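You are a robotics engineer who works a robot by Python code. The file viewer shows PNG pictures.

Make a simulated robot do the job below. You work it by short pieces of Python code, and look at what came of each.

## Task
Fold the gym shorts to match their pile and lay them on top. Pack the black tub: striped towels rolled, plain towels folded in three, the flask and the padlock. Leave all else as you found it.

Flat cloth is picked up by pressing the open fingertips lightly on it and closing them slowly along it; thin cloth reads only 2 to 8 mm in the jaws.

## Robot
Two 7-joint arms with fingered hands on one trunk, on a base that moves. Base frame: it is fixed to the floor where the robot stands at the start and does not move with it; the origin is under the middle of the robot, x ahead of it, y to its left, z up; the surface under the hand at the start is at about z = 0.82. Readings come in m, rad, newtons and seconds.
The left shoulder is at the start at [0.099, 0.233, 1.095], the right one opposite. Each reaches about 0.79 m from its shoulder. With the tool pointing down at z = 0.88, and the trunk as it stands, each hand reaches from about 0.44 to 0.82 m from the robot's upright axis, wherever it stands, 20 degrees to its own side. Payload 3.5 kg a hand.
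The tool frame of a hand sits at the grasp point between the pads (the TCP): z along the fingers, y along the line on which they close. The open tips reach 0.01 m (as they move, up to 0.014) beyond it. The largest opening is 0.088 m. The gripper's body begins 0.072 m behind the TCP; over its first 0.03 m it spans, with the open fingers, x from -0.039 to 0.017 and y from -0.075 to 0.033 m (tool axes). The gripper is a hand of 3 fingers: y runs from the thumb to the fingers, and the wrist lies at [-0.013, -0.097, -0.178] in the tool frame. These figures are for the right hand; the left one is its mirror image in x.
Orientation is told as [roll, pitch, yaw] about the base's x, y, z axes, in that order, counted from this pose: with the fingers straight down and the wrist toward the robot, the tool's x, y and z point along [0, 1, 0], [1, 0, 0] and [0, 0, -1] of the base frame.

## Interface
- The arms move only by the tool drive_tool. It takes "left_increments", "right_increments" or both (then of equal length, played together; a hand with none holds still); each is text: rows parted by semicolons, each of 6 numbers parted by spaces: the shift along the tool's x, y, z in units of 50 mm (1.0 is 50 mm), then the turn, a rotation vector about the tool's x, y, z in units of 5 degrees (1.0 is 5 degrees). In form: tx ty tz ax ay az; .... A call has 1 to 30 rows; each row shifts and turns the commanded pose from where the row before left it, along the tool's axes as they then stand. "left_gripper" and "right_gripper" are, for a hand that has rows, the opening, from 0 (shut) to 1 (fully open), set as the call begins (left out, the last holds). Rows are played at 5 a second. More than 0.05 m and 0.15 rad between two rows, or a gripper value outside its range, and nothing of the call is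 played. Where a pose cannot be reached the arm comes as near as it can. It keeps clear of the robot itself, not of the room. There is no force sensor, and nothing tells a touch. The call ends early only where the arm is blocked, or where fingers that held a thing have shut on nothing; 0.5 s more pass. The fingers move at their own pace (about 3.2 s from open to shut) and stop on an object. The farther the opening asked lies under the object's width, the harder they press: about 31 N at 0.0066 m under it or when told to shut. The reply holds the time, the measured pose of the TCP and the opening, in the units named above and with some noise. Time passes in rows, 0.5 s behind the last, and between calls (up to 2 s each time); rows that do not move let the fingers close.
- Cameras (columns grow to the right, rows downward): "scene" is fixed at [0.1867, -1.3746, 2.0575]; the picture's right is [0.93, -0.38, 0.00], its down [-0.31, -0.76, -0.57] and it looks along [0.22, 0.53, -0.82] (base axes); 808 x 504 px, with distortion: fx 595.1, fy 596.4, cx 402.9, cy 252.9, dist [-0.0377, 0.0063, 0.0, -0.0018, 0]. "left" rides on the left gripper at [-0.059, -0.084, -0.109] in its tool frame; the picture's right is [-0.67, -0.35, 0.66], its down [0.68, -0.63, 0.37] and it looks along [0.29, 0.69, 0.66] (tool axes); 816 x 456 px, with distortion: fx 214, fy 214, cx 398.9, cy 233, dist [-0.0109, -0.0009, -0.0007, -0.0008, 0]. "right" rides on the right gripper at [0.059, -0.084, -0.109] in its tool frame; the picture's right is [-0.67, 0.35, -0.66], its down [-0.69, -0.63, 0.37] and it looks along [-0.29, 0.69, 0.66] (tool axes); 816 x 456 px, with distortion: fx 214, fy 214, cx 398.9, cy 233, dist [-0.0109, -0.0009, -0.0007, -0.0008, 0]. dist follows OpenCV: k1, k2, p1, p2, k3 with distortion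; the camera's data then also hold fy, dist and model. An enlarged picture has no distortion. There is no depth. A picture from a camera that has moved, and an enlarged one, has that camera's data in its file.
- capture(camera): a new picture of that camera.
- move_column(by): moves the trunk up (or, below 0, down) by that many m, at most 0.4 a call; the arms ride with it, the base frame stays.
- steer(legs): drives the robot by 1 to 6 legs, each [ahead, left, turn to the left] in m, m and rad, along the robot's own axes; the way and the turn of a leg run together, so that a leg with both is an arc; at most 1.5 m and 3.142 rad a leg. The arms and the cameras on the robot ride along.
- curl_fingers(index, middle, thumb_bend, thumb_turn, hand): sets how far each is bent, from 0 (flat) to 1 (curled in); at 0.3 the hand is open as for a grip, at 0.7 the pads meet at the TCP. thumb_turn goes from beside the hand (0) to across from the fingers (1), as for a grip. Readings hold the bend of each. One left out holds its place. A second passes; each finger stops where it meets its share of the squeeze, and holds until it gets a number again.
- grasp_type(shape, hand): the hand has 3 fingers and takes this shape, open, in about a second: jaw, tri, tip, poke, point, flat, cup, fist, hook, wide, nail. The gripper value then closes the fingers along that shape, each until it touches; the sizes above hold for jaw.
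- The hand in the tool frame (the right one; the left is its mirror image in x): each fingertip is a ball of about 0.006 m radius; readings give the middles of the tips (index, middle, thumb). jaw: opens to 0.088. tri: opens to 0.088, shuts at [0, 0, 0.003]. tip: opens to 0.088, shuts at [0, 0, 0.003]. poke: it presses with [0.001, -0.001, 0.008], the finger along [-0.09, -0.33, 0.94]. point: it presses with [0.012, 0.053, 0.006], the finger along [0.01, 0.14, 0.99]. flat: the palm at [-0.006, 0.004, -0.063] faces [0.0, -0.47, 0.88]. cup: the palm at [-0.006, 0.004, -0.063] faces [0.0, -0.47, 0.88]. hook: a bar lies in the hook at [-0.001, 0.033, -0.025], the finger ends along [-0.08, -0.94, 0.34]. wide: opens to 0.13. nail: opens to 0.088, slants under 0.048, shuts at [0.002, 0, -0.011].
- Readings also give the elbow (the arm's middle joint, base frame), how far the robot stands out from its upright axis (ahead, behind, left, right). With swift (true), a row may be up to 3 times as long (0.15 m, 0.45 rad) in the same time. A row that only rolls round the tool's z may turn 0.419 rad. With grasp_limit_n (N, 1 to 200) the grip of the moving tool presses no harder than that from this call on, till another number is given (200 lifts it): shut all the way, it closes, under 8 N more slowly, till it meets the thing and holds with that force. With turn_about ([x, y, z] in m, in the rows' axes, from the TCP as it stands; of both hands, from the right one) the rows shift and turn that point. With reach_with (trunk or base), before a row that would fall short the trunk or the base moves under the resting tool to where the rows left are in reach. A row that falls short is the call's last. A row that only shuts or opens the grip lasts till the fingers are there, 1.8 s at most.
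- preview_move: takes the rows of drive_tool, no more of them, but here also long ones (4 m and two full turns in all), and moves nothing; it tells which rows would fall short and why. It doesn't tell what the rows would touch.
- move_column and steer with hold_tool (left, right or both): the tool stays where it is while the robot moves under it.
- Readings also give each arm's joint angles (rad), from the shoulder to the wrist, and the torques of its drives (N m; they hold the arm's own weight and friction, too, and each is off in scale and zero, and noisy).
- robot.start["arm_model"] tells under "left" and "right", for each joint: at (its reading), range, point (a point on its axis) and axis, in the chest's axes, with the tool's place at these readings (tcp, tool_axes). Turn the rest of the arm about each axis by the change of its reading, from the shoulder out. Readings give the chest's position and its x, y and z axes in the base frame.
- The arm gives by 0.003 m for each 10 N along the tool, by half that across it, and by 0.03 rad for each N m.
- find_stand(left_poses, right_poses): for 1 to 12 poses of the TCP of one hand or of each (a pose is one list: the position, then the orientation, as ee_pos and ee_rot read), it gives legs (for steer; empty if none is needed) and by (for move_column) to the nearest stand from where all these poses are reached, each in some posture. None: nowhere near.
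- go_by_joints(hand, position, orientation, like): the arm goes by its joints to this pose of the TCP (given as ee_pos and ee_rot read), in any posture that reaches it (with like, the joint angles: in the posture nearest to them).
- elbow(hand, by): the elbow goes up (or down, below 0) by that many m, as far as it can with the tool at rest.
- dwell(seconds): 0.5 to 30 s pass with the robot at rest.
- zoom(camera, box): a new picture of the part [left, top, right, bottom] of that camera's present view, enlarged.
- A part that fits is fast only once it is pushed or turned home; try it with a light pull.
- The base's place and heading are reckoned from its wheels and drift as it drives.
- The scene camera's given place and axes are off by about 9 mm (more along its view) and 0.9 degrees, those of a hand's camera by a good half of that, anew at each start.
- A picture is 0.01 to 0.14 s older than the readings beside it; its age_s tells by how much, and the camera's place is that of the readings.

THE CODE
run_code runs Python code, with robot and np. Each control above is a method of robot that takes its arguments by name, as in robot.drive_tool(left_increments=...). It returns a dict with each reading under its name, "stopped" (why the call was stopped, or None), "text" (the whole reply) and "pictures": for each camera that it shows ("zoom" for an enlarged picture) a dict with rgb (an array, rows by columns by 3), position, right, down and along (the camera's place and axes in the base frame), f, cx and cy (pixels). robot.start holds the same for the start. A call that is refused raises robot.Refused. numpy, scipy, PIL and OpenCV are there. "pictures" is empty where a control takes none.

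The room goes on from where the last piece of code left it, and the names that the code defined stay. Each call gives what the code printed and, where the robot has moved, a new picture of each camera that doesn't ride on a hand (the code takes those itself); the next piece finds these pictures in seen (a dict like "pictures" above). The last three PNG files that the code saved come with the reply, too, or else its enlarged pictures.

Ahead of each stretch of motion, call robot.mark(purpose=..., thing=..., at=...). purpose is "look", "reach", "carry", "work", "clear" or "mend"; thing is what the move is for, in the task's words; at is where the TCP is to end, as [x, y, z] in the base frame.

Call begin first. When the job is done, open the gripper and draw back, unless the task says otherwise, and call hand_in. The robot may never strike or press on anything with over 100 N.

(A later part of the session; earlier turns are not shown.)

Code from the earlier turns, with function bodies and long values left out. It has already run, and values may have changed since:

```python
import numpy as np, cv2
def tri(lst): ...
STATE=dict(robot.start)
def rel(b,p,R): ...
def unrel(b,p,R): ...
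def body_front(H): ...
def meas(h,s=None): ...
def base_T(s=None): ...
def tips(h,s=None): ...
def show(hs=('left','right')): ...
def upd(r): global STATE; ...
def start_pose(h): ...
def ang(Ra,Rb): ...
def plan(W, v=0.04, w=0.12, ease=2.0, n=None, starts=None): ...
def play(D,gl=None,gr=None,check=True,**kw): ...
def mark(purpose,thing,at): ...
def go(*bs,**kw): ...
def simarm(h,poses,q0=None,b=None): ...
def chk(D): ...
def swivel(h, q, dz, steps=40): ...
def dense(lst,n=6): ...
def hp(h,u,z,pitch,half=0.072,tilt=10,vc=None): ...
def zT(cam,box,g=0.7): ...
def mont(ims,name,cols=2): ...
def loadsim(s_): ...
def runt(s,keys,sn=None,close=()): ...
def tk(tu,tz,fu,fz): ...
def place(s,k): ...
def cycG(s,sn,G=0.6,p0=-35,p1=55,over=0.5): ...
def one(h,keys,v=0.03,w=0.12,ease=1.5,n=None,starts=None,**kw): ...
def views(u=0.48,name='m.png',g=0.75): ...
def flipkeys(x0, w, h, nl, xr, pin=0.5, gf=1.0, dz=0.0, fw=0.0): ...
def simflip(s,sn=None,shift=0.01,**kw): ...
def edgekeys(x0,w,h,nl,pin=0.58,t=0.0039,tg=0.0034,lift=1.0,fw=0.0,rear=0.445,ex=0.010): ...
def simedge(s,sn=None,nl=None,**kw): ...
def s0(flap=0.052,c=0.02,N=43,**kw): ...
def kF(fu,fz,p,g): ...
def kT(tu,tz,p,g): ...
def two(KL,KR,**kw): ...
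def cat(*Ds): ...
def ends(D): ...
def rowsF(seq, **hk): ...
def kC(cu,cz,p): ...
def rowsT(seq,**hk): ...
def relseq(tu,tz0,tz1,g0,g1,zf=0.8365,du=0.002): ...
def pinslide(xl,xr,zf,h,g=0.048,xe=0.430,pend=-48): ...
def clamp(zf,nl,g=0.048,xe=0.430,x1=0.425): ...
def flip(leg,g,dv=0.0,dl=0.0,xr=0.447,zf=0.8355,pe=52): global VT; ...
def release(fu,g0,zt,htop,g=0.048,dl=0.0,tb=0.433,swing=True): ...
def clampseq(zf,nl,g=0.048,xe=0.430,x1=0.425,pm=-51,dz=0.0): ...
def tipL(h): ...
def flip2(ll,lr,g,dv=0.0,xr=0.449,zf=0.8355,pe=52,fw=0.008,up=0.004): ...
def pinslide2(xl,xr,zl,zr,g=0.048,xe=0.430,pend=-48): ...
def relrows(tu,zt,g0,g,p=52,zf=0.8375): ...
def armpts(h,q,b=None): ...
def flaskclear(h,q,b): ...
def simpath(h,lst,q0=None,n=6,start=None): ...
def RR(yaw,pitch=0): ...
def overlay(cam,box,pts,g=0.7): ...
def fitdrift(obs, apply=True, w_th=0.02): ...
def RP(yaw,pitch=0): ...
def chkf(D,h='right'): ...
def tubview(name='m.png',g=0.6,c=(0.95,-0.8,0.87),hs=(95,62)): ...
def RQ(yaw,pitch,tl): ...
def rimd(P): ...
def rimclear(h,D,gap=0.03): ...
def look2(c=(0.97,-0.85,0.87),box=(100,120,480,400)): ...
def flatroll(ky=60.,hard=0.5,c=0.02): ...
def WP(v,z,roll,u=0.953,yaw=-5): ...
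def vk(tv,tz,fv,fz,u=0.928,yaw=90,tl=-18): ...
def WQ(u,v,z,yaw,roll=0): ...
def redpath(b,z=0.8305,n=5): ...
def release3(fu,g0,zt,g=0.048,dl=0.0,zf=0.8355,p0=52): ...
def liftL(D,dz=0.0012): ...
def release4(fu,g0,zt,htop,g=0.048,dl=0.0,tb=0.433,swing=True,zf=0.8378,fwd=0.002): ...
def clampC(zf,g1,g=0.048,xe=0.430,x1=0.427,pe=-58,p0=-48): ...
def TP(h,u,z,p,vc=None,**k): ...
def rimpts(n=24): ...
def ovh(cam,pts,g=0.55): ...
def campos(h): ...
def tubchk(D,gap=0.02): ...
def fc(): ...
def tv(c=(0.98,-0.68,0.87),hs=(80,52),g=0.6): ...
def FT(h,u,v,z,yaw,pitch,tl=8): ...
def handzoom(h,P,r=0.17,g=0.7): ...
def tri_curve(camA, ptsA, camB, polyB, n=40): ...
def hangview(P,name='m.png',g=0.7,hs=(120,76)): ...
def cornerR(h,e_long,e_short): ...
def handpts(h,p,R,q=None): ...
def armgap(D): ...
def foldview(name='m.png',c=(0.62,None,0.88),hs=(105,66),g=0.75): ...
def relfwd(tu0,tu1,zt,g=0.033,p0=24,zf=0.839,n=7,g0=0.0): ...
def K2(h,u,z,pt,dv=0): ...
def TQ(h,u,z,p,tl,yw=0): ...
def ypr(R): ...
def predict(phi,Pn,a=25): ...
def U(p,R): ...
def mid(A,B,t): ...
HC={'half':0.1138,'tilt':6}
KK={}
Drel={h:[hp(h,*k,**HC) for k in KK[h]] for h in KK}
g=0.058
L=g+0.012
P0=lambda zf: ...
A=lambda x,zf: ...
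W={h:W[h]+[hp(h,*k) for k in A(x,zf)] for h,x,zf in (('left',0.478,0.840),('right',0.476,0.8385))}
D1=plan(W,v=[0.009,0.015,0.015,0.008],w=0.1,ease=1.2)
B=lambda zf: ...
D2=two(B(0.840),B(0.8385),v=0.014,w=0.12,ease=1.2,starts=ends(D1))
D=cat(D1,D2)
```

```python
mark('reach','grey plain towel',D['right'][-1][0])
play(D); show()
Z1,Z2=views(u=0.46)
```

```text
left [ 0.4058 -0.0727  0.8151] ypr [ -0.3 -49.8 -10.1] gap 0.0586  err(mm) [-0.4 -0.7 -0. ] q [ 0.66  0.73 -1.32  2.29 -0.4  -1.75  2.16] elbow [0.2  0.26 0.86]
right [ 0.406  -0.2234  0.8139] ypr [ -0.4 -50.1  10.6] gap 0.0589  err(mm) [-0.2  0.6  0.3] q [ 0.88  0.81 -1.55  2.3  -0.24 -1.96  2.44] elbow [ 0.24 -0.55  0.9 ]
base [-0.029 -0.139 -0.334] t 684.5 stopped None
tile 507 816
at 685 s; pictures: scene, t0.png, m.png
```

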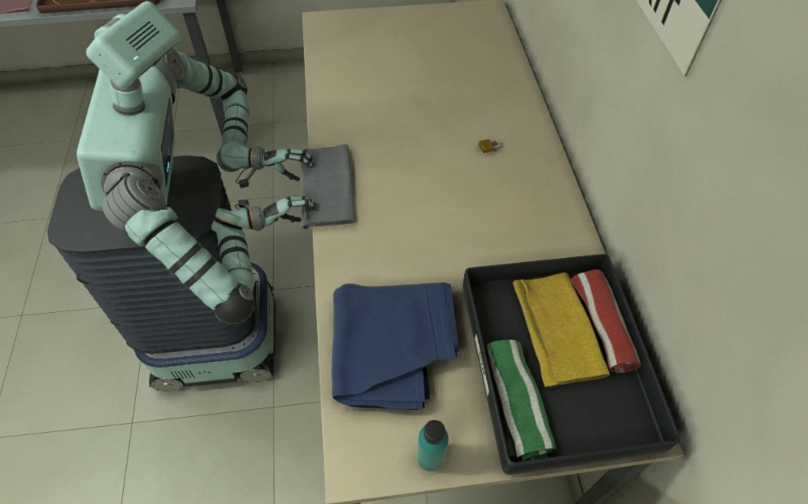

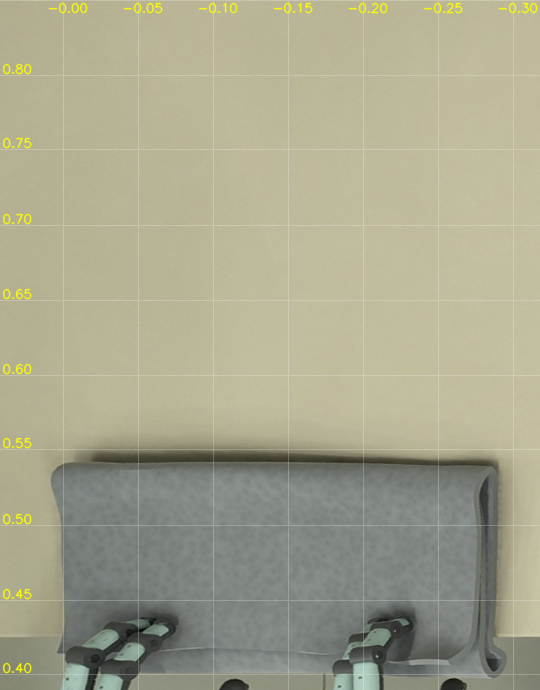

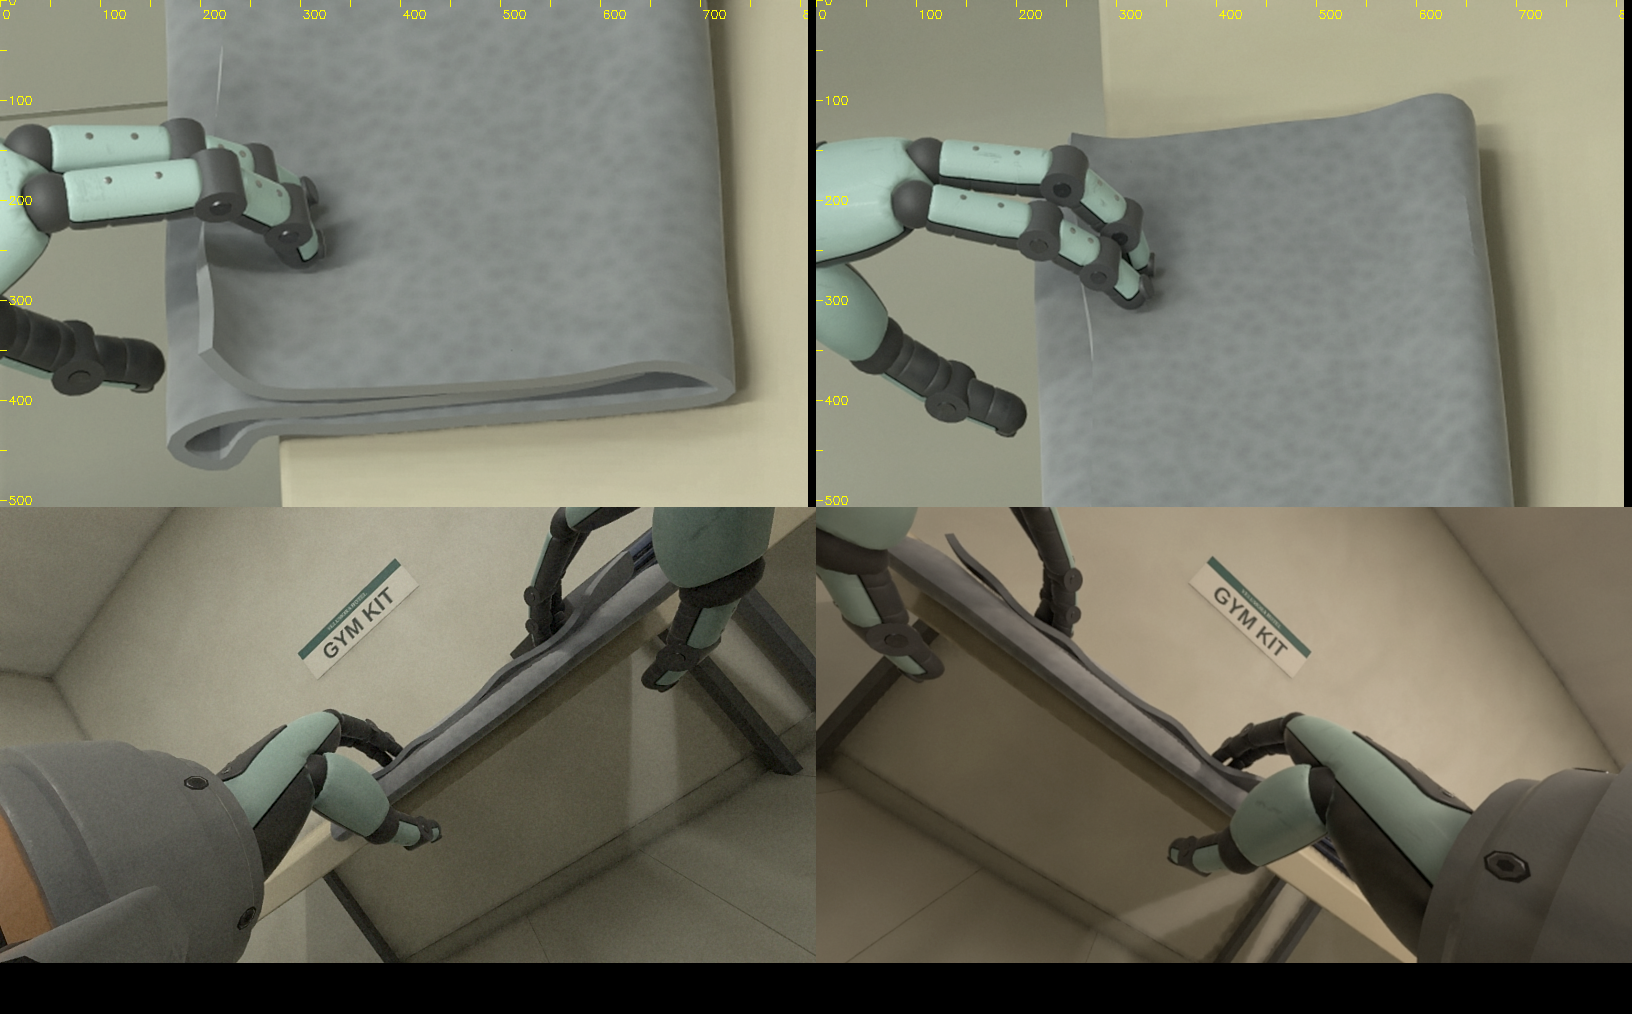

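```python
KK={h:[kF(*s) for s in clampseq(z,3,g=0.058,xe=0.431,pm=-57,x1=0.4235)] for h,z in (('left',0.840),('right',0.8385))}
print(np.round(KK['right'],4))
Dc={h:[hp(h,*k) for k in KK[h]] for h in KK}; chk(Dc)
print([round(float(np.degrees(ang(a[1],b[1]))),1) for a,b in zip([start_pose('right')]+Dc['right'][:-1],Dc['right'])])
```

```text
[[  0.4099   0.8131 -57.    ]
 [  0.4107   0.8154 -57.    ]
 [  0.4115   0.8177 -57.    ]
 [  0.4122   0.82   -57.    ]
 [  0.413    0.8223 -57.    ]
 [  0.4138   0.8246 -57.    ]
 [  0.4146   0.8269 -57.    ]
 [  0.4153   0.8292 -57.    ]
 [  0.4153   0.8331 -51.5   ]
 [  0.414    0.835  -46.    ]]
left n 10 ikerr 0.000 low elbow [0.2  0.26 0.86] low wrist [ 0.21 -0.03  0.83] low cam [ 0.27 -0.11  0.81] end q [ 0.69  0.73 -1.22  2.35 -0.23 -1.76  2.07] end elbow [0.21 0.26 0.87]
right n 10 ikerr 0.000 low elbow [ 0.24 -0.54  0.9 ] low wrist [ 0.21 -0.27  0.83] low cam [ 0.27 -0.18  0.81] end q [ 0.92  0.84 -1.46  2.37 -0.08 -1.94  2.37] end elbow [ 0.25 -0.55  0.92]
every row is in reach
[7.0, 0.0, 0.0, 0.0, 0.0, 0.0, 0.0, 0.0, 5.5, 5.5]
at 685 s; pictures: scene
```

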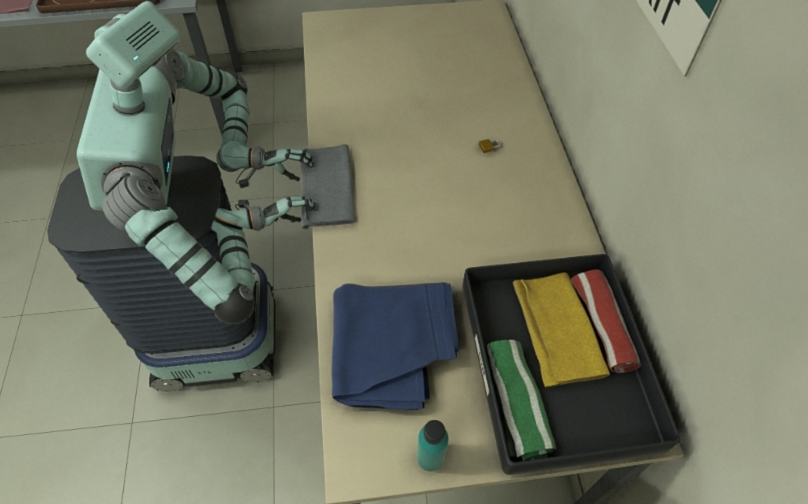

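```python
Dc={h:Dc[h]+[Dc[h][-1]] for h in Dc}
mark('reach','grey plain towel',Dc['right'][-1][0])
play(Dc,gl=0,gr=0,grasp_limit_n=8); show()
Z1,Z2=views(u=0.46)
```

```text
left [ 0.4139 -0.0725  0.8374] ypr [ -0.1 -46.  -10.2] gap 0.0023  err(mm) [-0.1 -0.5  0.9] q [ 0.7   0.74 -1.23  2.36 -0.22 -1.78  2.08] elbow [0.21 0.26 0.87]
right [ 0.4139 -0.2236  0.8364] ypr [ -0.3 -46.   10.3] gap 0.0041  err(mm) [-0.1  0.4  1.4] q [ 0.92  0.84 -1.46  2.38 -0.08 -1.96  2.37] elbow [ 0.25 -0.55  0.92]
base [-0.029 -0.139 -0.334] t 687.2 stopped None
tile 507 816
at 688 s; pictures: scene, t0.png, m.png
```

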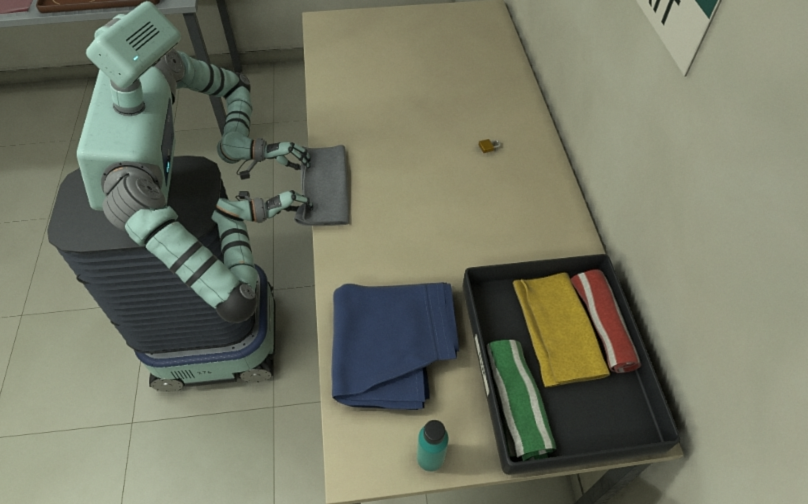

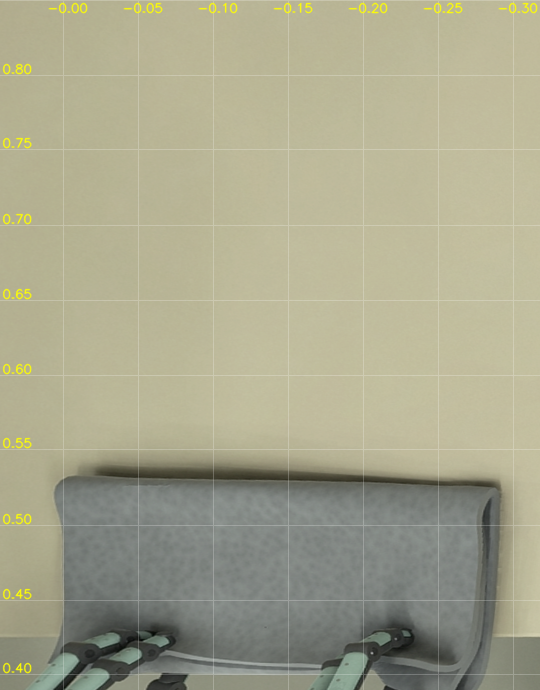

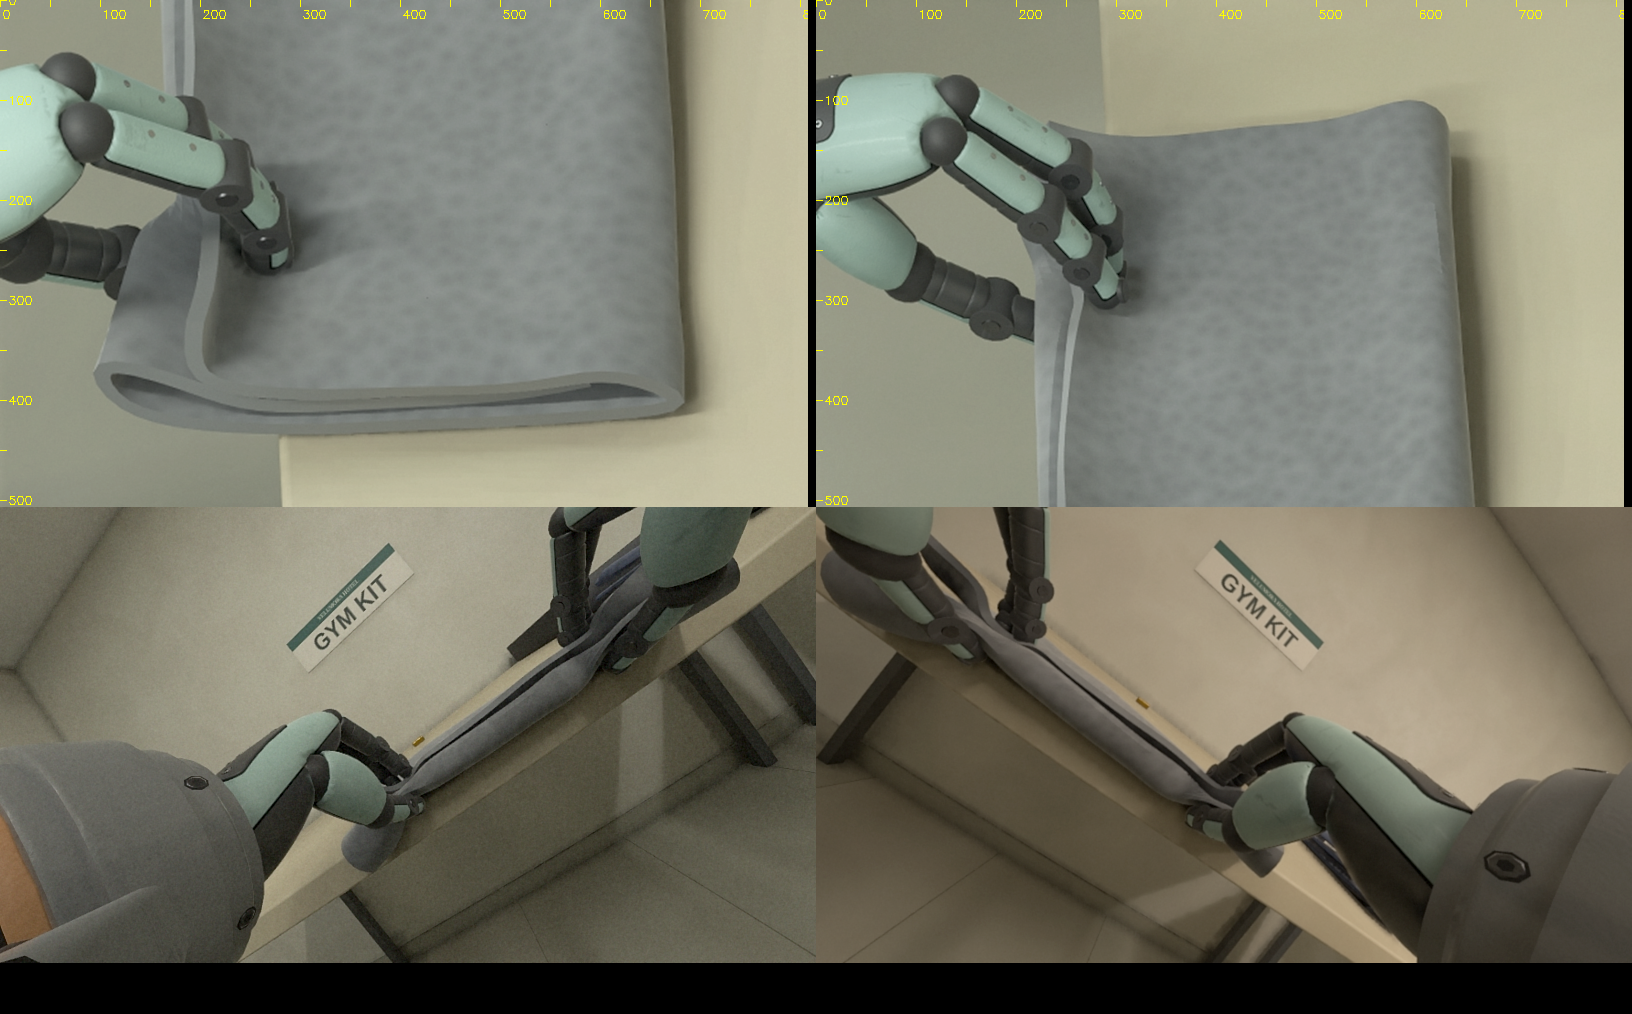

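```python
B=(0.177,-0.532,-6); VC=-0.662
b0=base_T()
W={h:[hp(h,*kC(0.418,0.865,-48)),hp(h,*kC(0.44,0.915,-46)),hp(h,*kC(0.50,0.98,-45)),unrel(b0,*rel(B,*TP(h,0.99,1.03,-45)))] for h in ('left','right')}
print({h:W[h][-1][0].round(3) for h in W})
D=plan(W,v=[0.014,0.022,0.03,0.036],ease=2.0); chk(D); armgap(D)
qR=simarm('right',D['right'])[-1][0]; qL=simarm('left',D['left'])[-1][0]
for dz in (0,0.04,0.08,0.125):
    q=swivel('right',qR,dz) if dz else qR
    print('dz',dz)
    simpath('right',[(B,*TP('right',0.99,1.03,-45)),(B,*TP('right',1.016,0.95,-46)),(B,*TP('right',0.968,0.897,-38)),(B,*TP('right',0.938,0.868,-30))],q0=q,start=(b0,*W['right'][-1]))
```

```text
{'left': array([ 0.784, -0.112,  1.032]), 'right': array([ 0.799, -0.264,  1.032])}
left n 19 ikerr 0.000 low elbow [0.21 0.26 0.87] low wrist [ 0.22 -0.03  0.89] low cam [ 0.27 -0.11  0.86] end q [ 1.59  0.41 -0.94  0.95  0.27 -0.94  1.6 ] end elbow [0.37 0.1  1.05]
right n 19 ikerr 0.000 low elbow [ 0.21 -0.53  0.86] low wrist [ 0.22 -0.27  0.89] low cam [ 0.27 -0.18  0.86] end q [ 1.5   0.64 -0.86  0.97  0.54 -0.5   1.07] end elbow [ 0.36 -0.45  1.05]
every row is in reach
gap between arms [0.024 0.024 0.024 0.024 0.024 0.024 0.024 0.024 0.024 0.024 0.024 0.024 0.024 0.024 0.023 0.023 0.024 0.024 0.024]
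dz 0
r [ 0.99 -0.74  1.03] [ 1.5   0.64 -0.86  0.97  0.54 -0.5   1.07] err 0.000 elbow [ 0.53 -0.88  1.05] wrist [ 0.8  -0.78  1.09] flask 0.03
r [ 1.01 -0.74  0.95] [ 1.47  0.44 -0.81  0.59  0.26 -0.19  1.05] err 0.000 elbow [ 0.54 -0.83  1.02] wrist [ 0.82 -0.78  1.  ] flask 0.02
r [ 0.97 -0.74  0.9 ] [ 1.3   0.57 -0.82  0.98  0.4  -0.47  1.11] err 0.000 elbow [ 0.51 -0.88  0.98] wrist [ 0.78 -0.78  0.98] flask -0.00
r [ 0.94 -0.74  0.87] [ 1.27  0.64 -0.88  1.11  0.6  -0.62  1.11] err 0.000 elbow [ 0.5  -0.9   0.98] wrist [ 0.77 -0.78  0.97] flask -0.01
dz 0.04
r [ 0.99 -0.74  1.03] [ 1.63  0.72 -1.2   0.97  0.46 -0.43  1.44] err 0.000 elbow [ 0.53 -0.89  1.08] wrist [ 0.8  -0.78  1.09] flask 0.05
r [ 1.01 -0.74  0.95] [ 1.51  0.48 -1.03  0.6   0.05 -0.18  1.46] err 0.000 elbow [ 0.54 -0.84  1.03] wrist [ 0.82 -0.78  1.  ] flask 0.02
r [ 0.97 -0.74  0.9 ] [ 1.41  0.65 -1.14  0.98  0.29 -0.43  1.49] err 0.000 elbow [ 0.52 -0.89  1.02] wrist [ 0.78 -0.78  0.98] flask -0.01
r [ 0.94 -0.74  0.87] [ 1.43  0.73 -1.25  1.11  0.53 -0.53  1.46] err 0.000 elbow [ 0.51 -0.91  1.03] wrist [ 0.77 -0.78  0.97] flask -0.01
dz 0.08
r [ 0.99 -0.74  1.03] [ 1.8   0.75 -1.59  0.98  0.29 -0.38  1.91] err 0.000 elbow [ 0.53 -0.88  1.12] wrist [ 0.8  -0.78  1.09] flask 0.07
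r [ 1.01 -0.74  0.95] [ 1.58  0.51 -1.29  0.6  -0.2  -0.19  1.98] err 0.000 elbow [ 0.54 -0.84  1.05] wrist [ 0.82 -0.78  1.  ] flask 0.03
r [ 0.97 -0.74  0.9 ] [ 1.57  0.69 -1.5   0.98  0.13 -0.41  1.97] err 0.000 elbow [ 0.53 -0.89  1.06] wrist [ 0.78 -0.78  0.98] flask 0.00
r [ 0.94 -0.74  0.87] [ 1.63  0.75 -1.65  1.12  0.38 -0.45  1.92] err 0.000 elbow [ 0.53 -0.9   1.07] wrist [ 0.77 -0.78  0.97] flask 0.00
dz 0.125
r [ 0.99 -0.74  1.03] [ 2.01  0.69 -2.08  0.97 -0.   -0.36  2.62] err 0.000 elbow [ 0.53 -0.86  1.17] wrist [ 0.8  -0.78  1.09] flask 0.10
r [ 1.01 -0.74  0.95] [ 1.73  0.51 -1.81  0.6  -0.45 -0.27  2.76] err 0.000 elbow [ 0.55 -0.83  1.08] wrist [ 0.82 -0.78  1.  ] flask 0.04
r [ 0.97 -0.74  0.9 ] [ 1.79  0.65 -2.01  0.98 -0.09 -0.43  2.65] err 0.000 elbow [ 0.54 -0.87  1.1 ] wrist [ 0.78 -0.78  0.98] flask 0.03
r [ 0.94 -0.74  0.87] [ 1.86  0.67 -2.14  1.11  0.09 -0.41  2.6 ] err 0.000 elbow [ 0.54 -0.87  1.12] wrist [ 0.77 -0.78  0.97] flask 0.03
at 688 s; pictures: scene
```

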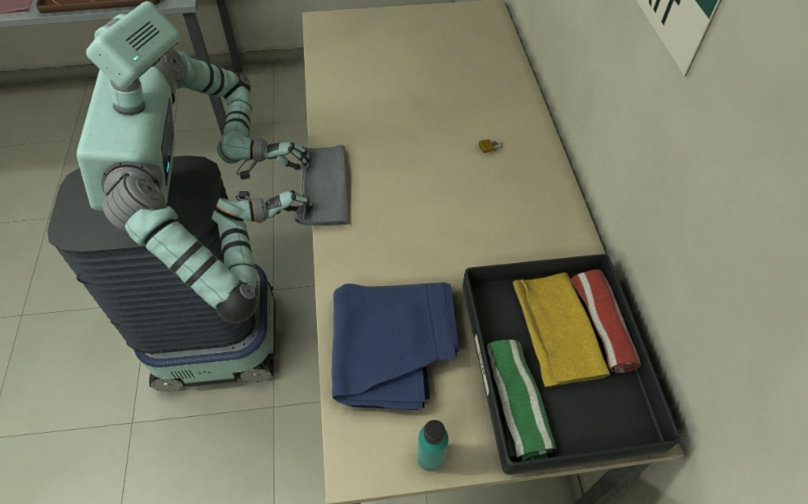

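```python
mark('carry','grey plain towel',TP('right',0.99,1.03,-45)[0])
play(D); show()
ZS,PL,PR=hangview((0.80,-0.2,0.97),hs=(80,52))
```

```text
left [ 0.7834 -0.1139  1.0316] ypr [  5.5 -45.  -10. ] gap 0.0023  err(mm) [-0.2 -1.7 -0.5] q [ 1.58  0.43 -0.93  1.    0.28 -0.98  1.6 ] elbow [0.37 0.1  1.05]
right [ 0.7985 -0.2635  1.0318] ypr [  5.5 -44.8  10.4] gap 0.0012  err(mm) [-0.2 -0.  -0.3] q [ 1.67  0.75 -1.28  1.03  0.43 -0.45  1.55] elbow [ 0.36 -0.47  1.1 ]
base [-0.029 -0.139 -0.334] t 692.8 stopped None
tile 507 816
at 693 s; pictures: scene, m.png
```

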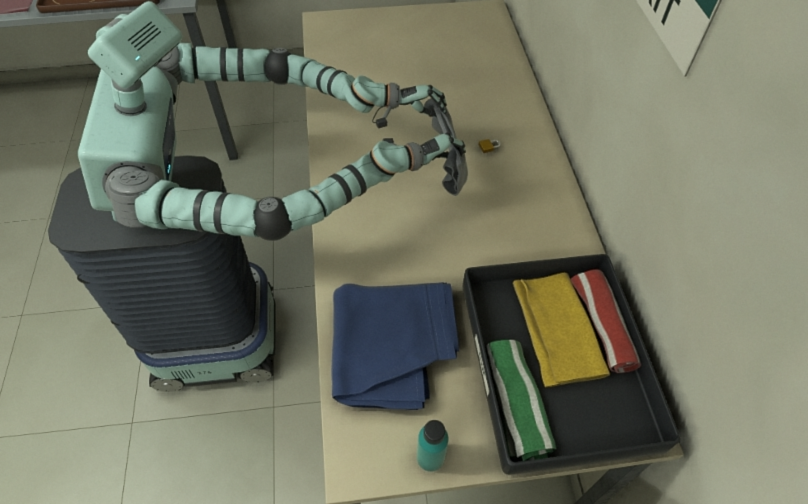

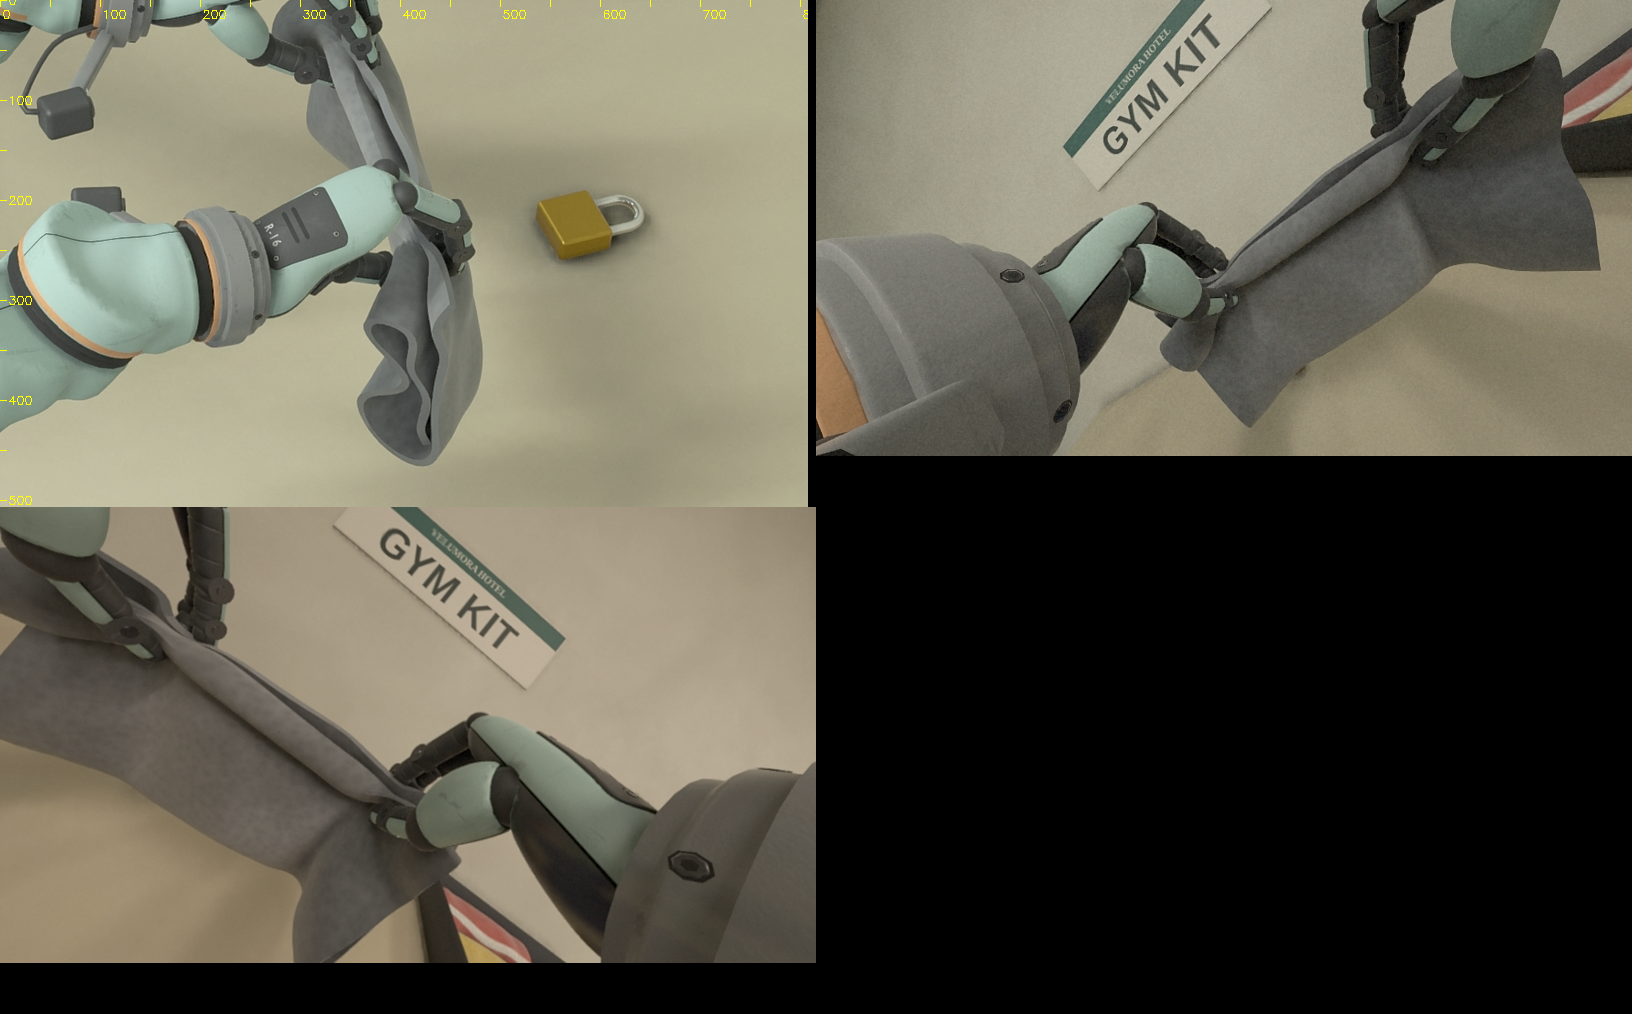

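```python
ZS,PL,PR=hangview((0.80,-0.2,0.97),hs=(80,52))
b0=base_T()
def toB(P): return unrel(B,*rel(b0,P,np.eye(3)))[0]
for nm,l in [('right corner',[(ZS,(428,462)),(PL,(784,269))]),('mid R',[(PL,(622,270)),(PR,(297,368))]),('mid L',[(PL,(492,358)),(PR,(125,272))]),('right loop',[(ZS,(359,405)),(PL,(760,190))])]:
    P,e=tri(l); print(nm,P.round(3),e,toB(P).round(3))
A=tri_curve(PL,[(520,342),(560,315),(600,287)],PR,[(0,232),(60,250),(125,272),(200,325),(297,368)]); print([toB(P).round(3) for P in A])
A=tri_curve(PL,[(434,427)],PR,[(0,160),(0,232),(60,250)]); print([toB(P).round(3) for P in A])
print(toB(meas('left')[0]),toB(meas('right')[0]))
```

```text
tile 507 816
right corner [ 0.797 -0.295  0.907] [0.0067, 0.0067] [ 0.983 -0.769  0.907]
mid R [ 0.848 -0.251  0.913] [0.0003, 0.0003] [ 1.038 -0.73   0.913]
mid L [ 0.8   -0.122  0.936] [0.0005, 0.0005] [ 1.003 -0.597  0.936]
right loop [ 0.766 -0.292  0.965] [0.0057, 0.0057] [ 0.952 -0.763  0.965]
(520, 342) [ 0.808 -0.147  0.93 ] [163. 299.] miss 0.0000
(560, 315) [ 0.784 -0.182  0.952] [194. 321.] miss 0.0001
(600, 287) [ 0.843 -0.227  0.913] [272. 357.] miss 0.0001
[array([ 1.009, -0.623,  0.93 ]), array([ 0.982, -0.655,  0.952]), array([ 1.035, -0.706,  0.913])]
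(434, 427) [ 0.81  -0.031  0.894] [  0. 232.] miss 0.0025
[array([ 1.022, -0.508,  0.894])]
[ 0.9875 -0.5876  1.0316] [ 0.9877 -0.738   1.0318]
at 693 s; pictures: m.png
```

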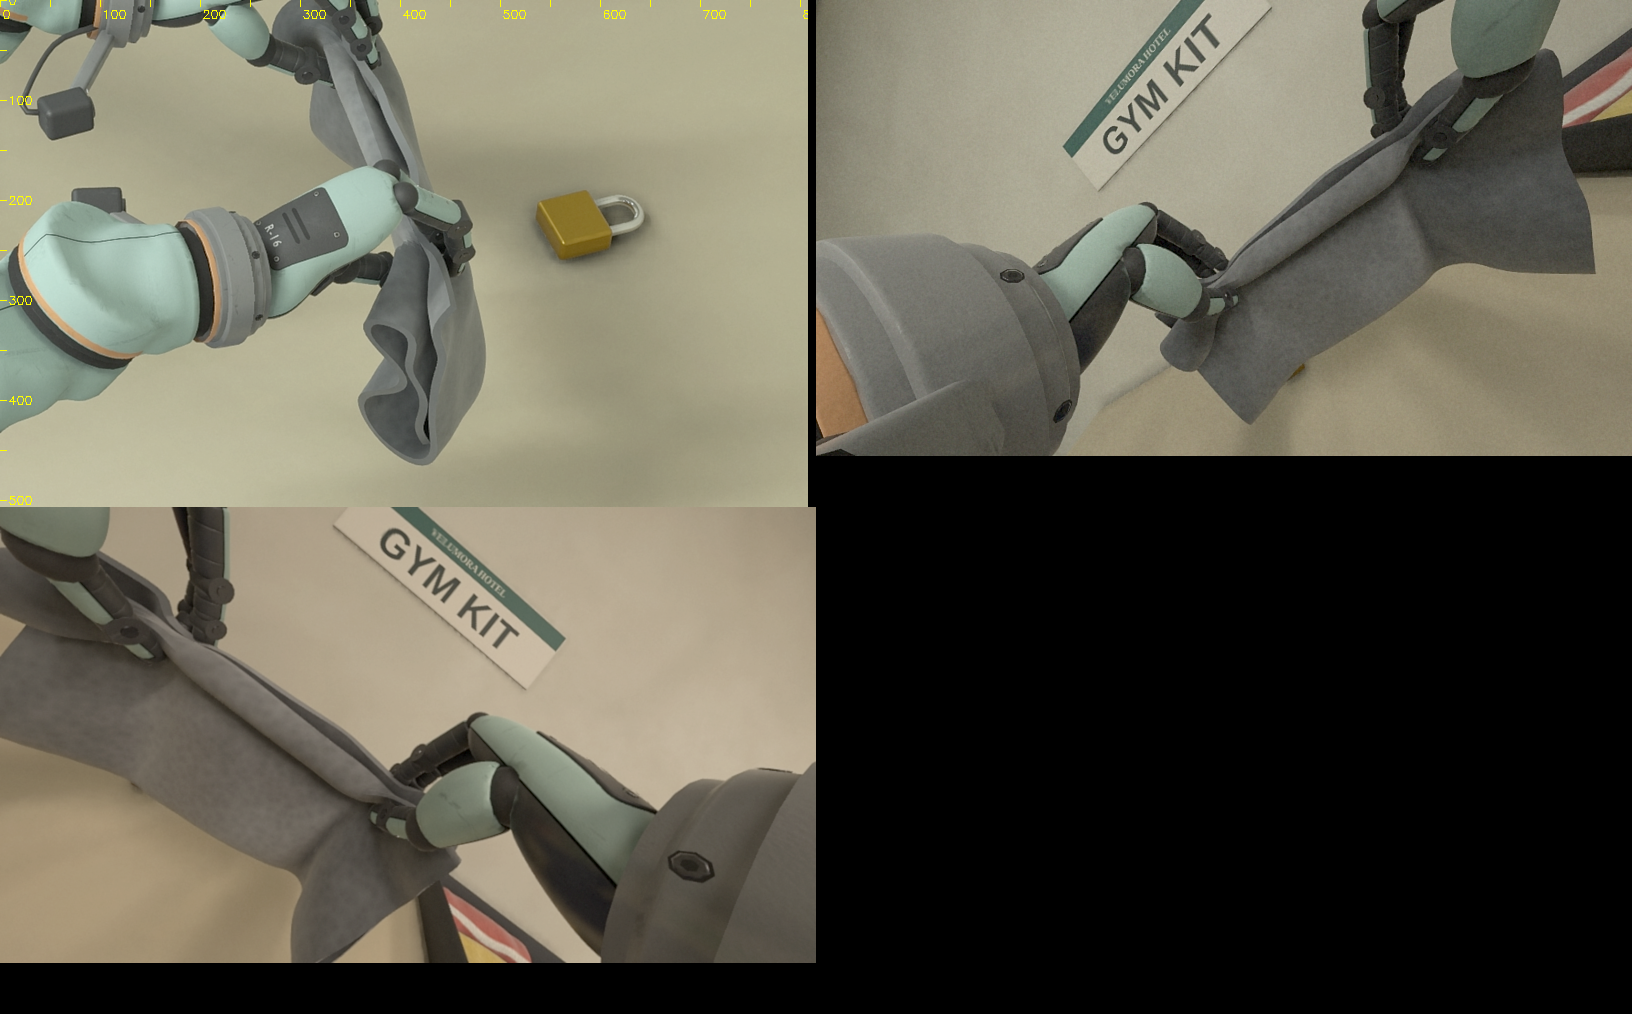

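```python
qR0=np.array(STATE['right_joint angles']); qL0=np.array(STATE['left_joint angles'])
shs={h:rel(b0,armpts(h,np.array(STATE[h+'_joint angles']))[1],np.eye(3))[0] for h in ('left','right')}; print(shs)
def umax(b,h,z=0.968,p=-47,lim=0.584):
    sh=unrel(b,shs[h],np.eye(3))[0]
    for u in np.arange(1.09,0.95,-0.002):
        P,R=TP(h,u,z,p); w=P+R@np.array([0.013 if h=='left' else -0.013,-0.097,-0.178])
        if np.linalg.norm(w-sh)<lim: return u
    return 0
print('ref',umax(B,'left'),umax(B,'right'))
for v0 in (-0.55,-0.58,-0.61,-0.64,-0.67):
    for H in (-6,-3,0,3):
        b=(0.39-body_front(H),v0,H); um=min(umax(b,'left'),umax(b,'right'))
        res=[]
        for dz in (0.05,0.075):
            q=swivel('right',qR0,dz); 
            DL=dense([(b0,*meas('right')),(b,*unrel(b,*rel(b0,*meas('right')))),(b,*TP('right',um,0.968,-47)),(b,*TP('right',um-0.05,0.91,-38)),(b,*TP('right',um-0.08,0.872,-30))],6)[1:]
            fcs=[];q7=[]
            for bb,p,R in DL:
                o=simarm('right',[(np.array(p),R)],q,bb)[0]; q=o[0]; fcs.append(flaskclear('right',q,bb)); q7.append(q[6])
            res.append((round(min(fcs),3),round(max(q7),2)))
        print(v0,H,round(b[0],3),'umax %.3f'%um,res)
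```

```text
{'left': array([0.1021, 0.2337, 1.0908]), 'right': array([ 0.1024, -0.2346,  1.0928])}
ref 1.028 1.028
-0.55 -6 0.176 umax 1.026 [(np.float64(0.012), np.float64(2.17)), (np.float64(0.029), np.float64(2.59))]
-0.55 -3 0.18 umax 1.024 [(np.float64(0.007), np.float64(2.2)), (np.float64(0.028), np.float64(2.58))]
-0.55 0 0.185 umax 1.014 [(np.float64(0.003), np.float64(2.24)), (np.float64(0.024), np.float64(2.59))]
-0.55 3 0.18 umax 0.994 [(np.float64(-0.0), np.float64(2.27)), (np.float64(0.021), np.float64(2.6))]
-0.58 -6 0.176 umax 1.024 [(np.float64(0.005), np.float64(2.19)), (np.float64(0.025), np.float64(2.56))]
-0.58 -3 0.18 umax 1.036 [(np.float64(0.006), np.float64(2.19)), (np.float64(0.027), np.float64(2.56))]
-0.58 0 0.185 umax 1.026 [(np.float64(0.001), np.float64(2.22)), (np.float64(0.026), np.float64(2.57))]
-0.58 3 0.18 umax 1.006 [(np.float64(-0.001), np.float64(2.26)), (np.float64(0.021), np.float64(2.58))]
-0.61 -6 0.176 umax 1.022 [(np.float64(-0.001), np.float64(2.18)), (np.float64(0.021), np.float64(2.52))]
-0.61 -3 0.18 umax 1.040 [(np.float64(0.003), np.float64(2.19)), (np.float64(0.024), np.float64(2.53))]
-0.61 0 0.185 umax 1.036 [(np.float64(0.001), np.float64(2.21)), (np.float64(0.025), np.float64(2.54))]
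-0.61 3 0.18 umax 1.018 [(np.float64(-0.002), np.float64(2.24)), (np.float64(0.022), np.float64(2.56))]
-0.64 -6 0.176 umax 1.016 [(np.float64(-0.006), np.float64(2.18)), (np.float64(0.017), np.float64(2.49))]
-0.64 -3 0.18 umax 1.034 [(np.float64(-0.003), np.float64(2.18)), (np.float64(0.02), np.float64(2.49))]
-0.64 0 0.185 umax 1.044 [(np.float64(-0.0), np.float64(2.19)), (np.float64(0.024), np.float64(2.51))]
-0.64 3 0.18 umax 1.026 [(np.float64(-0.004), np.float64(2.23)), (np.float64(0.023), np.float64(2.54))]
-0.67 -6 0.176 umax 1.010 [(np.float64(-0.011), np.float64(2.16)), (np.float64(0.013), np.float64(2.48))]
-0.67 -3 0.18 umax 1.028 [(np.float64(-0.008), np.float64(2.17)), (np.float64(0.016), np.float64(2.48))]
-0.67 0 0.185 umax 1.048 [(np.float64(-0.002), np.float64(2.17)), (np.float64(0.022), np.float64(2.49))]
-0.67 3 0.18 umax 1.032 [(np.float64(-0.005), np.float64(2.21)), (np.float64(0.021), np.float64(2.51))]
at 693 s; pictures: none, as the robot has not moved
```

```python
B2=(0.183,-0.625,-0.5)
mark('carry','grey plain towel',(1.005,-0.75,1.03))
upd(robot.elbow(hand='right',by=0.08)); show(('right',))
q=simpath('right',[(B2,*unrel(B2,*rel(base_T(),*meas('right'))))],n=12)
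```

```text
right [ 0.7985 -0.2636  1.0311] ypr [  5.4 -44.8  10.5] gap 0.0012  err(mm) [-0.2 -0.1 -1. ] q [ 2.02  0.72 -2.05  1.03  0.05 -0.39  2.55] elbow [ 0.36 -0.44  1.17]
base [-0.029 -0.139 -0.339] t 694.5 stopped None
r [ 1.01 -0.75  1.03] [ 2.    0.71 -2.04  1.    0.04 -0.38  2.56] err 0.000 elbow [ 0.57 -0.92  1.17] wrist [ 0.82 -0.81  1.09] flask 0.09
at 695 s; pictures: scene
```

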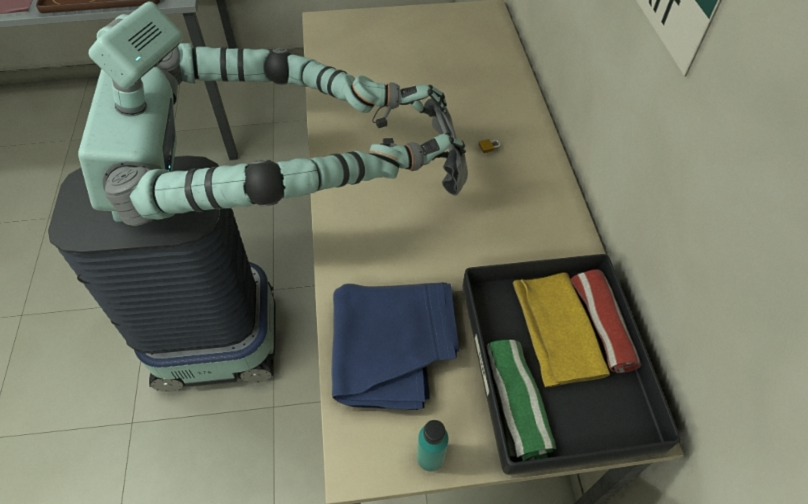

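```python
r=go(B2); show(); fc(); print(r['text'][:300])
Za,a=overlay('scene',[490,190,600,300],np.r_[tips('left'),tips('right')])
PL,c=ovh('left',rimpts()); PR,d=ovh('right',rimpts())
Zb,b=zT('scene',[500,250,620,390],0.6)
mont([a,b,c,d],'m.png')
```

```text
left [ 0.9929 -0.602   1.0307] ypr [  5.2 -45.   -9.9] gap 0.0023  q [ 1.58  0.43 -0.93  1.    0.28 -0.98  1.6 ] elbow [ 0.58 -0.38  1.05]
right [ 1.0076 -0.7518  1.0304] ypr [  5.2 -44.7  10.5] gap 0.0012  q [ 2.02  0.72 -2.05  1.03  0.06 -0.39  2.55] elbow [ 0.56 -0.92  1.17]
base [ 0.181 -0.622 -0.508] t 698.2 stopped None
flask clearance now 0.092
time: 698.2
left_ee_pos: [0.7999, -0.8778, 1.0307]
left_ee_rot: [-0.173, -0.785, -0.194]
left_finger_gap: 0.0023
left_shape: jaw
left_bend: [0.67, 0.69, 0.68, 1.0]
left_fingertips: [[-0.0046, 0.0066, 0.0044], [0.0089, 0.006, 0.0042], [0.0034, -0.0144, 0.002]]
left_joint angles: [1.585, 0.433, -0.929
tile 507 816
at 698 s; pictures: scene, m.png
```

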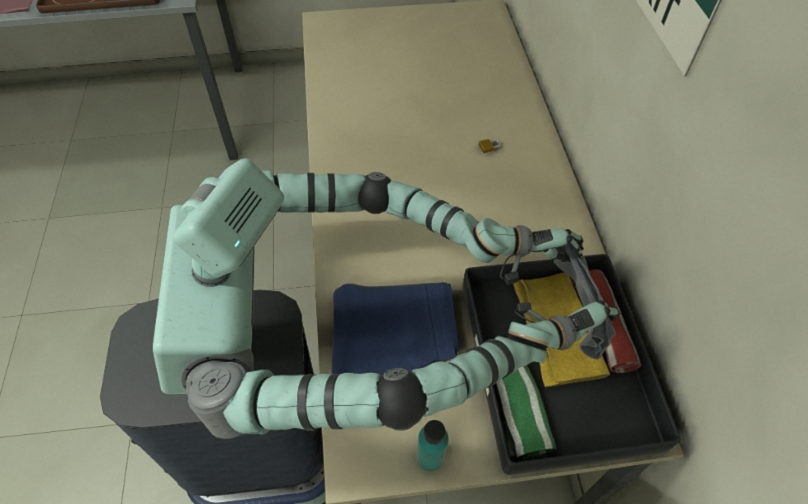

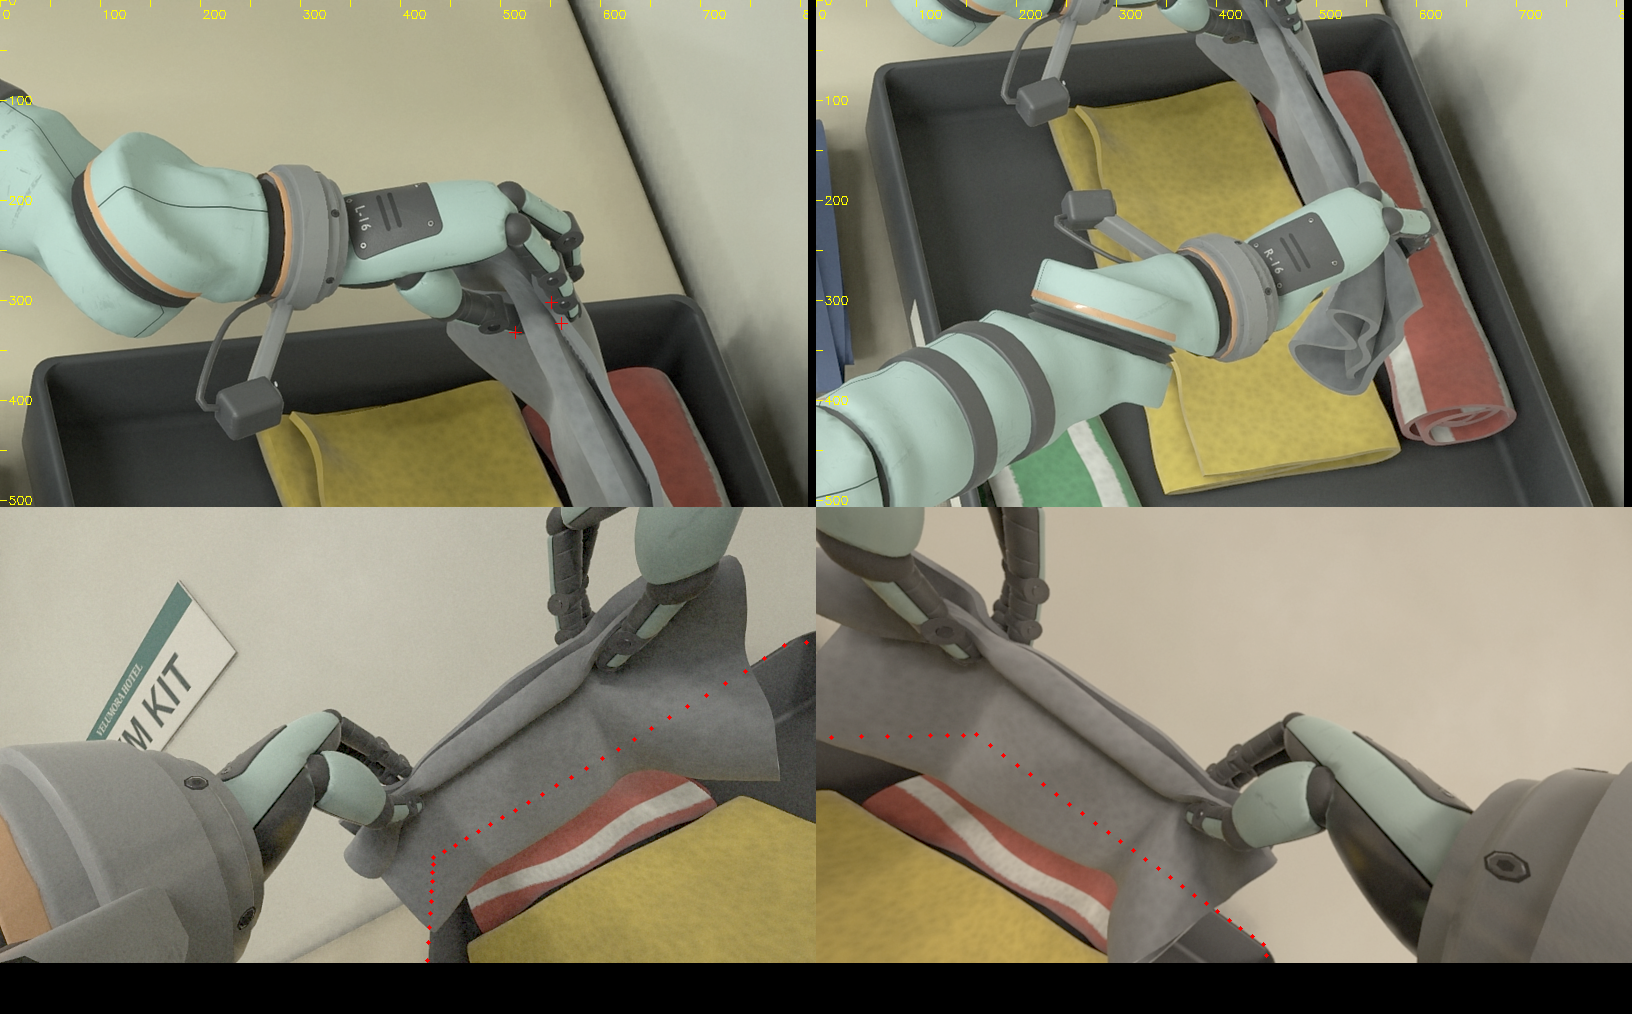

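```python
VC=-0.665; VT=VC
def Tk(keys,**kw): return plan({h:[TP(h,*k) for k in keys] for h in ('left','right')},**kw)
K1_=[(1.03,1.005,-47),(1.039,0.975,-47)]
K2_=[(1.031,0.953,-46),(1.008,0.927,-42),(0.977,0.897,-36),(0.949,0.869,-27)]
D1=Tk(K1_,v=0.015,ease=1.3); D2=Tk(K2_,v=0.013,ease=1.3,starts=ends(D1))
D=cat(D1,D2); chk(D); tubchk(D,0.008); armgap(D)
print(np.array([e[0] for e in simarm('right',D['right'])]).round(2))
```

```text
left n 20 ikerr 0.000 low elbow [ 0.57 -0.35  0.99] low wrist [ 0.78 -0.55  0.98] low cam [ 0.82 -0.63  0.94] end q [ 1.39  0.48 -1.01  1.09  0.51 -0.91  1.5 ] end elbow [ 0.57 -0.35  0.99]
right n 20 ikerr 0.000 low elbow [ 0.58 -0.88  1.1 ] low wrist [ 0.78 -0.78  0.98] low cam [ 0.82 -0.7   0.94] end q [ 1.94  0.63 -2.2   1.18  0.45 -0.53  2.47] end elbow [ 0.58 -0.91  1.14]
every row is in reach
flask clearance [0.09 0.07 0.05 0.04 0.03 0.03 0.03]
rim clearance cam,forearm,flange,fingers [0.037 0.049 0.037 0.061] [19 19 19 19]
rim clearance cam,forearm,flange,fingers [0.037 0.049 0.043 0.096] [19 19 19 19]
gap between arms [0.023 0.023 0.024 0.024 0.024 0.024 0.024 0.024 0.024 0.024 0.024 0.024 0.024 0.024 0.024 0.024 0.024 0.024 0.024 0.024]
[[ 2.    0.69 -2.04  0.98  0.06 -0.39  2.55]
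 [ 1.98  0.65 -2.06  0.93  0.09 -0.41  2.55]
 [ 1.97  0.6  -2.06  0.88  0.12 -0.44  2.55]
 [ 1.94  0.57 -2.07  0.83  0.14 -0.47  2.55]
 [ 1.91  0.54 -2.05  0.77  0.1  -0.45  2.57]
 [ 1.87  0.51 -2.04  0.71  0.06 -0.43  2.59]
 [ 1.85  0.5  -2.03  0.69  0.04 -0.43  2.6 ]
 [ 1.85  0.5  -2.03  0.69  0.03 -0.43  2.6 ]
 [ 1.84  0.51 -2.02  0.72  0.03 -0.46  2.61]
 [ 1.83  0.52 -2.02  0.77  0.04 -0.48  2.61]
 [ 1.84  0.54 -2.03  0.83  0.08 -0.51  2.6 ]
 [ 1.85  0.56 -2.04  0.89  0.11 -0.54  2.59]
 [ 1.86  0.58 -2.06  0.95  0.15 -0.56  2.58]
 [ 1.86  0.6  -2.07  1.    0.19 -0.57  2.57]
 [ 1.87  0.61 -2.08  1.05  0.22 -0.58  2.56]
 [ 1.88  0.63 -2.1   1.09  0.25 -0.6   2.56]
 [ 1.9   0.63 -2.12  1.12  0.31 -0.58  2.53]
 [ 1.92  0.63 -2.15  1.15  0.37 -0.56  2.5 ]
 [ 1.94  0.63 -2.19  1.17  0.42 -0.54  2.48]
 [ 1.94  0.63 -2.2   1.18  0.45 -0.53  2.47]]
at 699 s; pictures: scene
```

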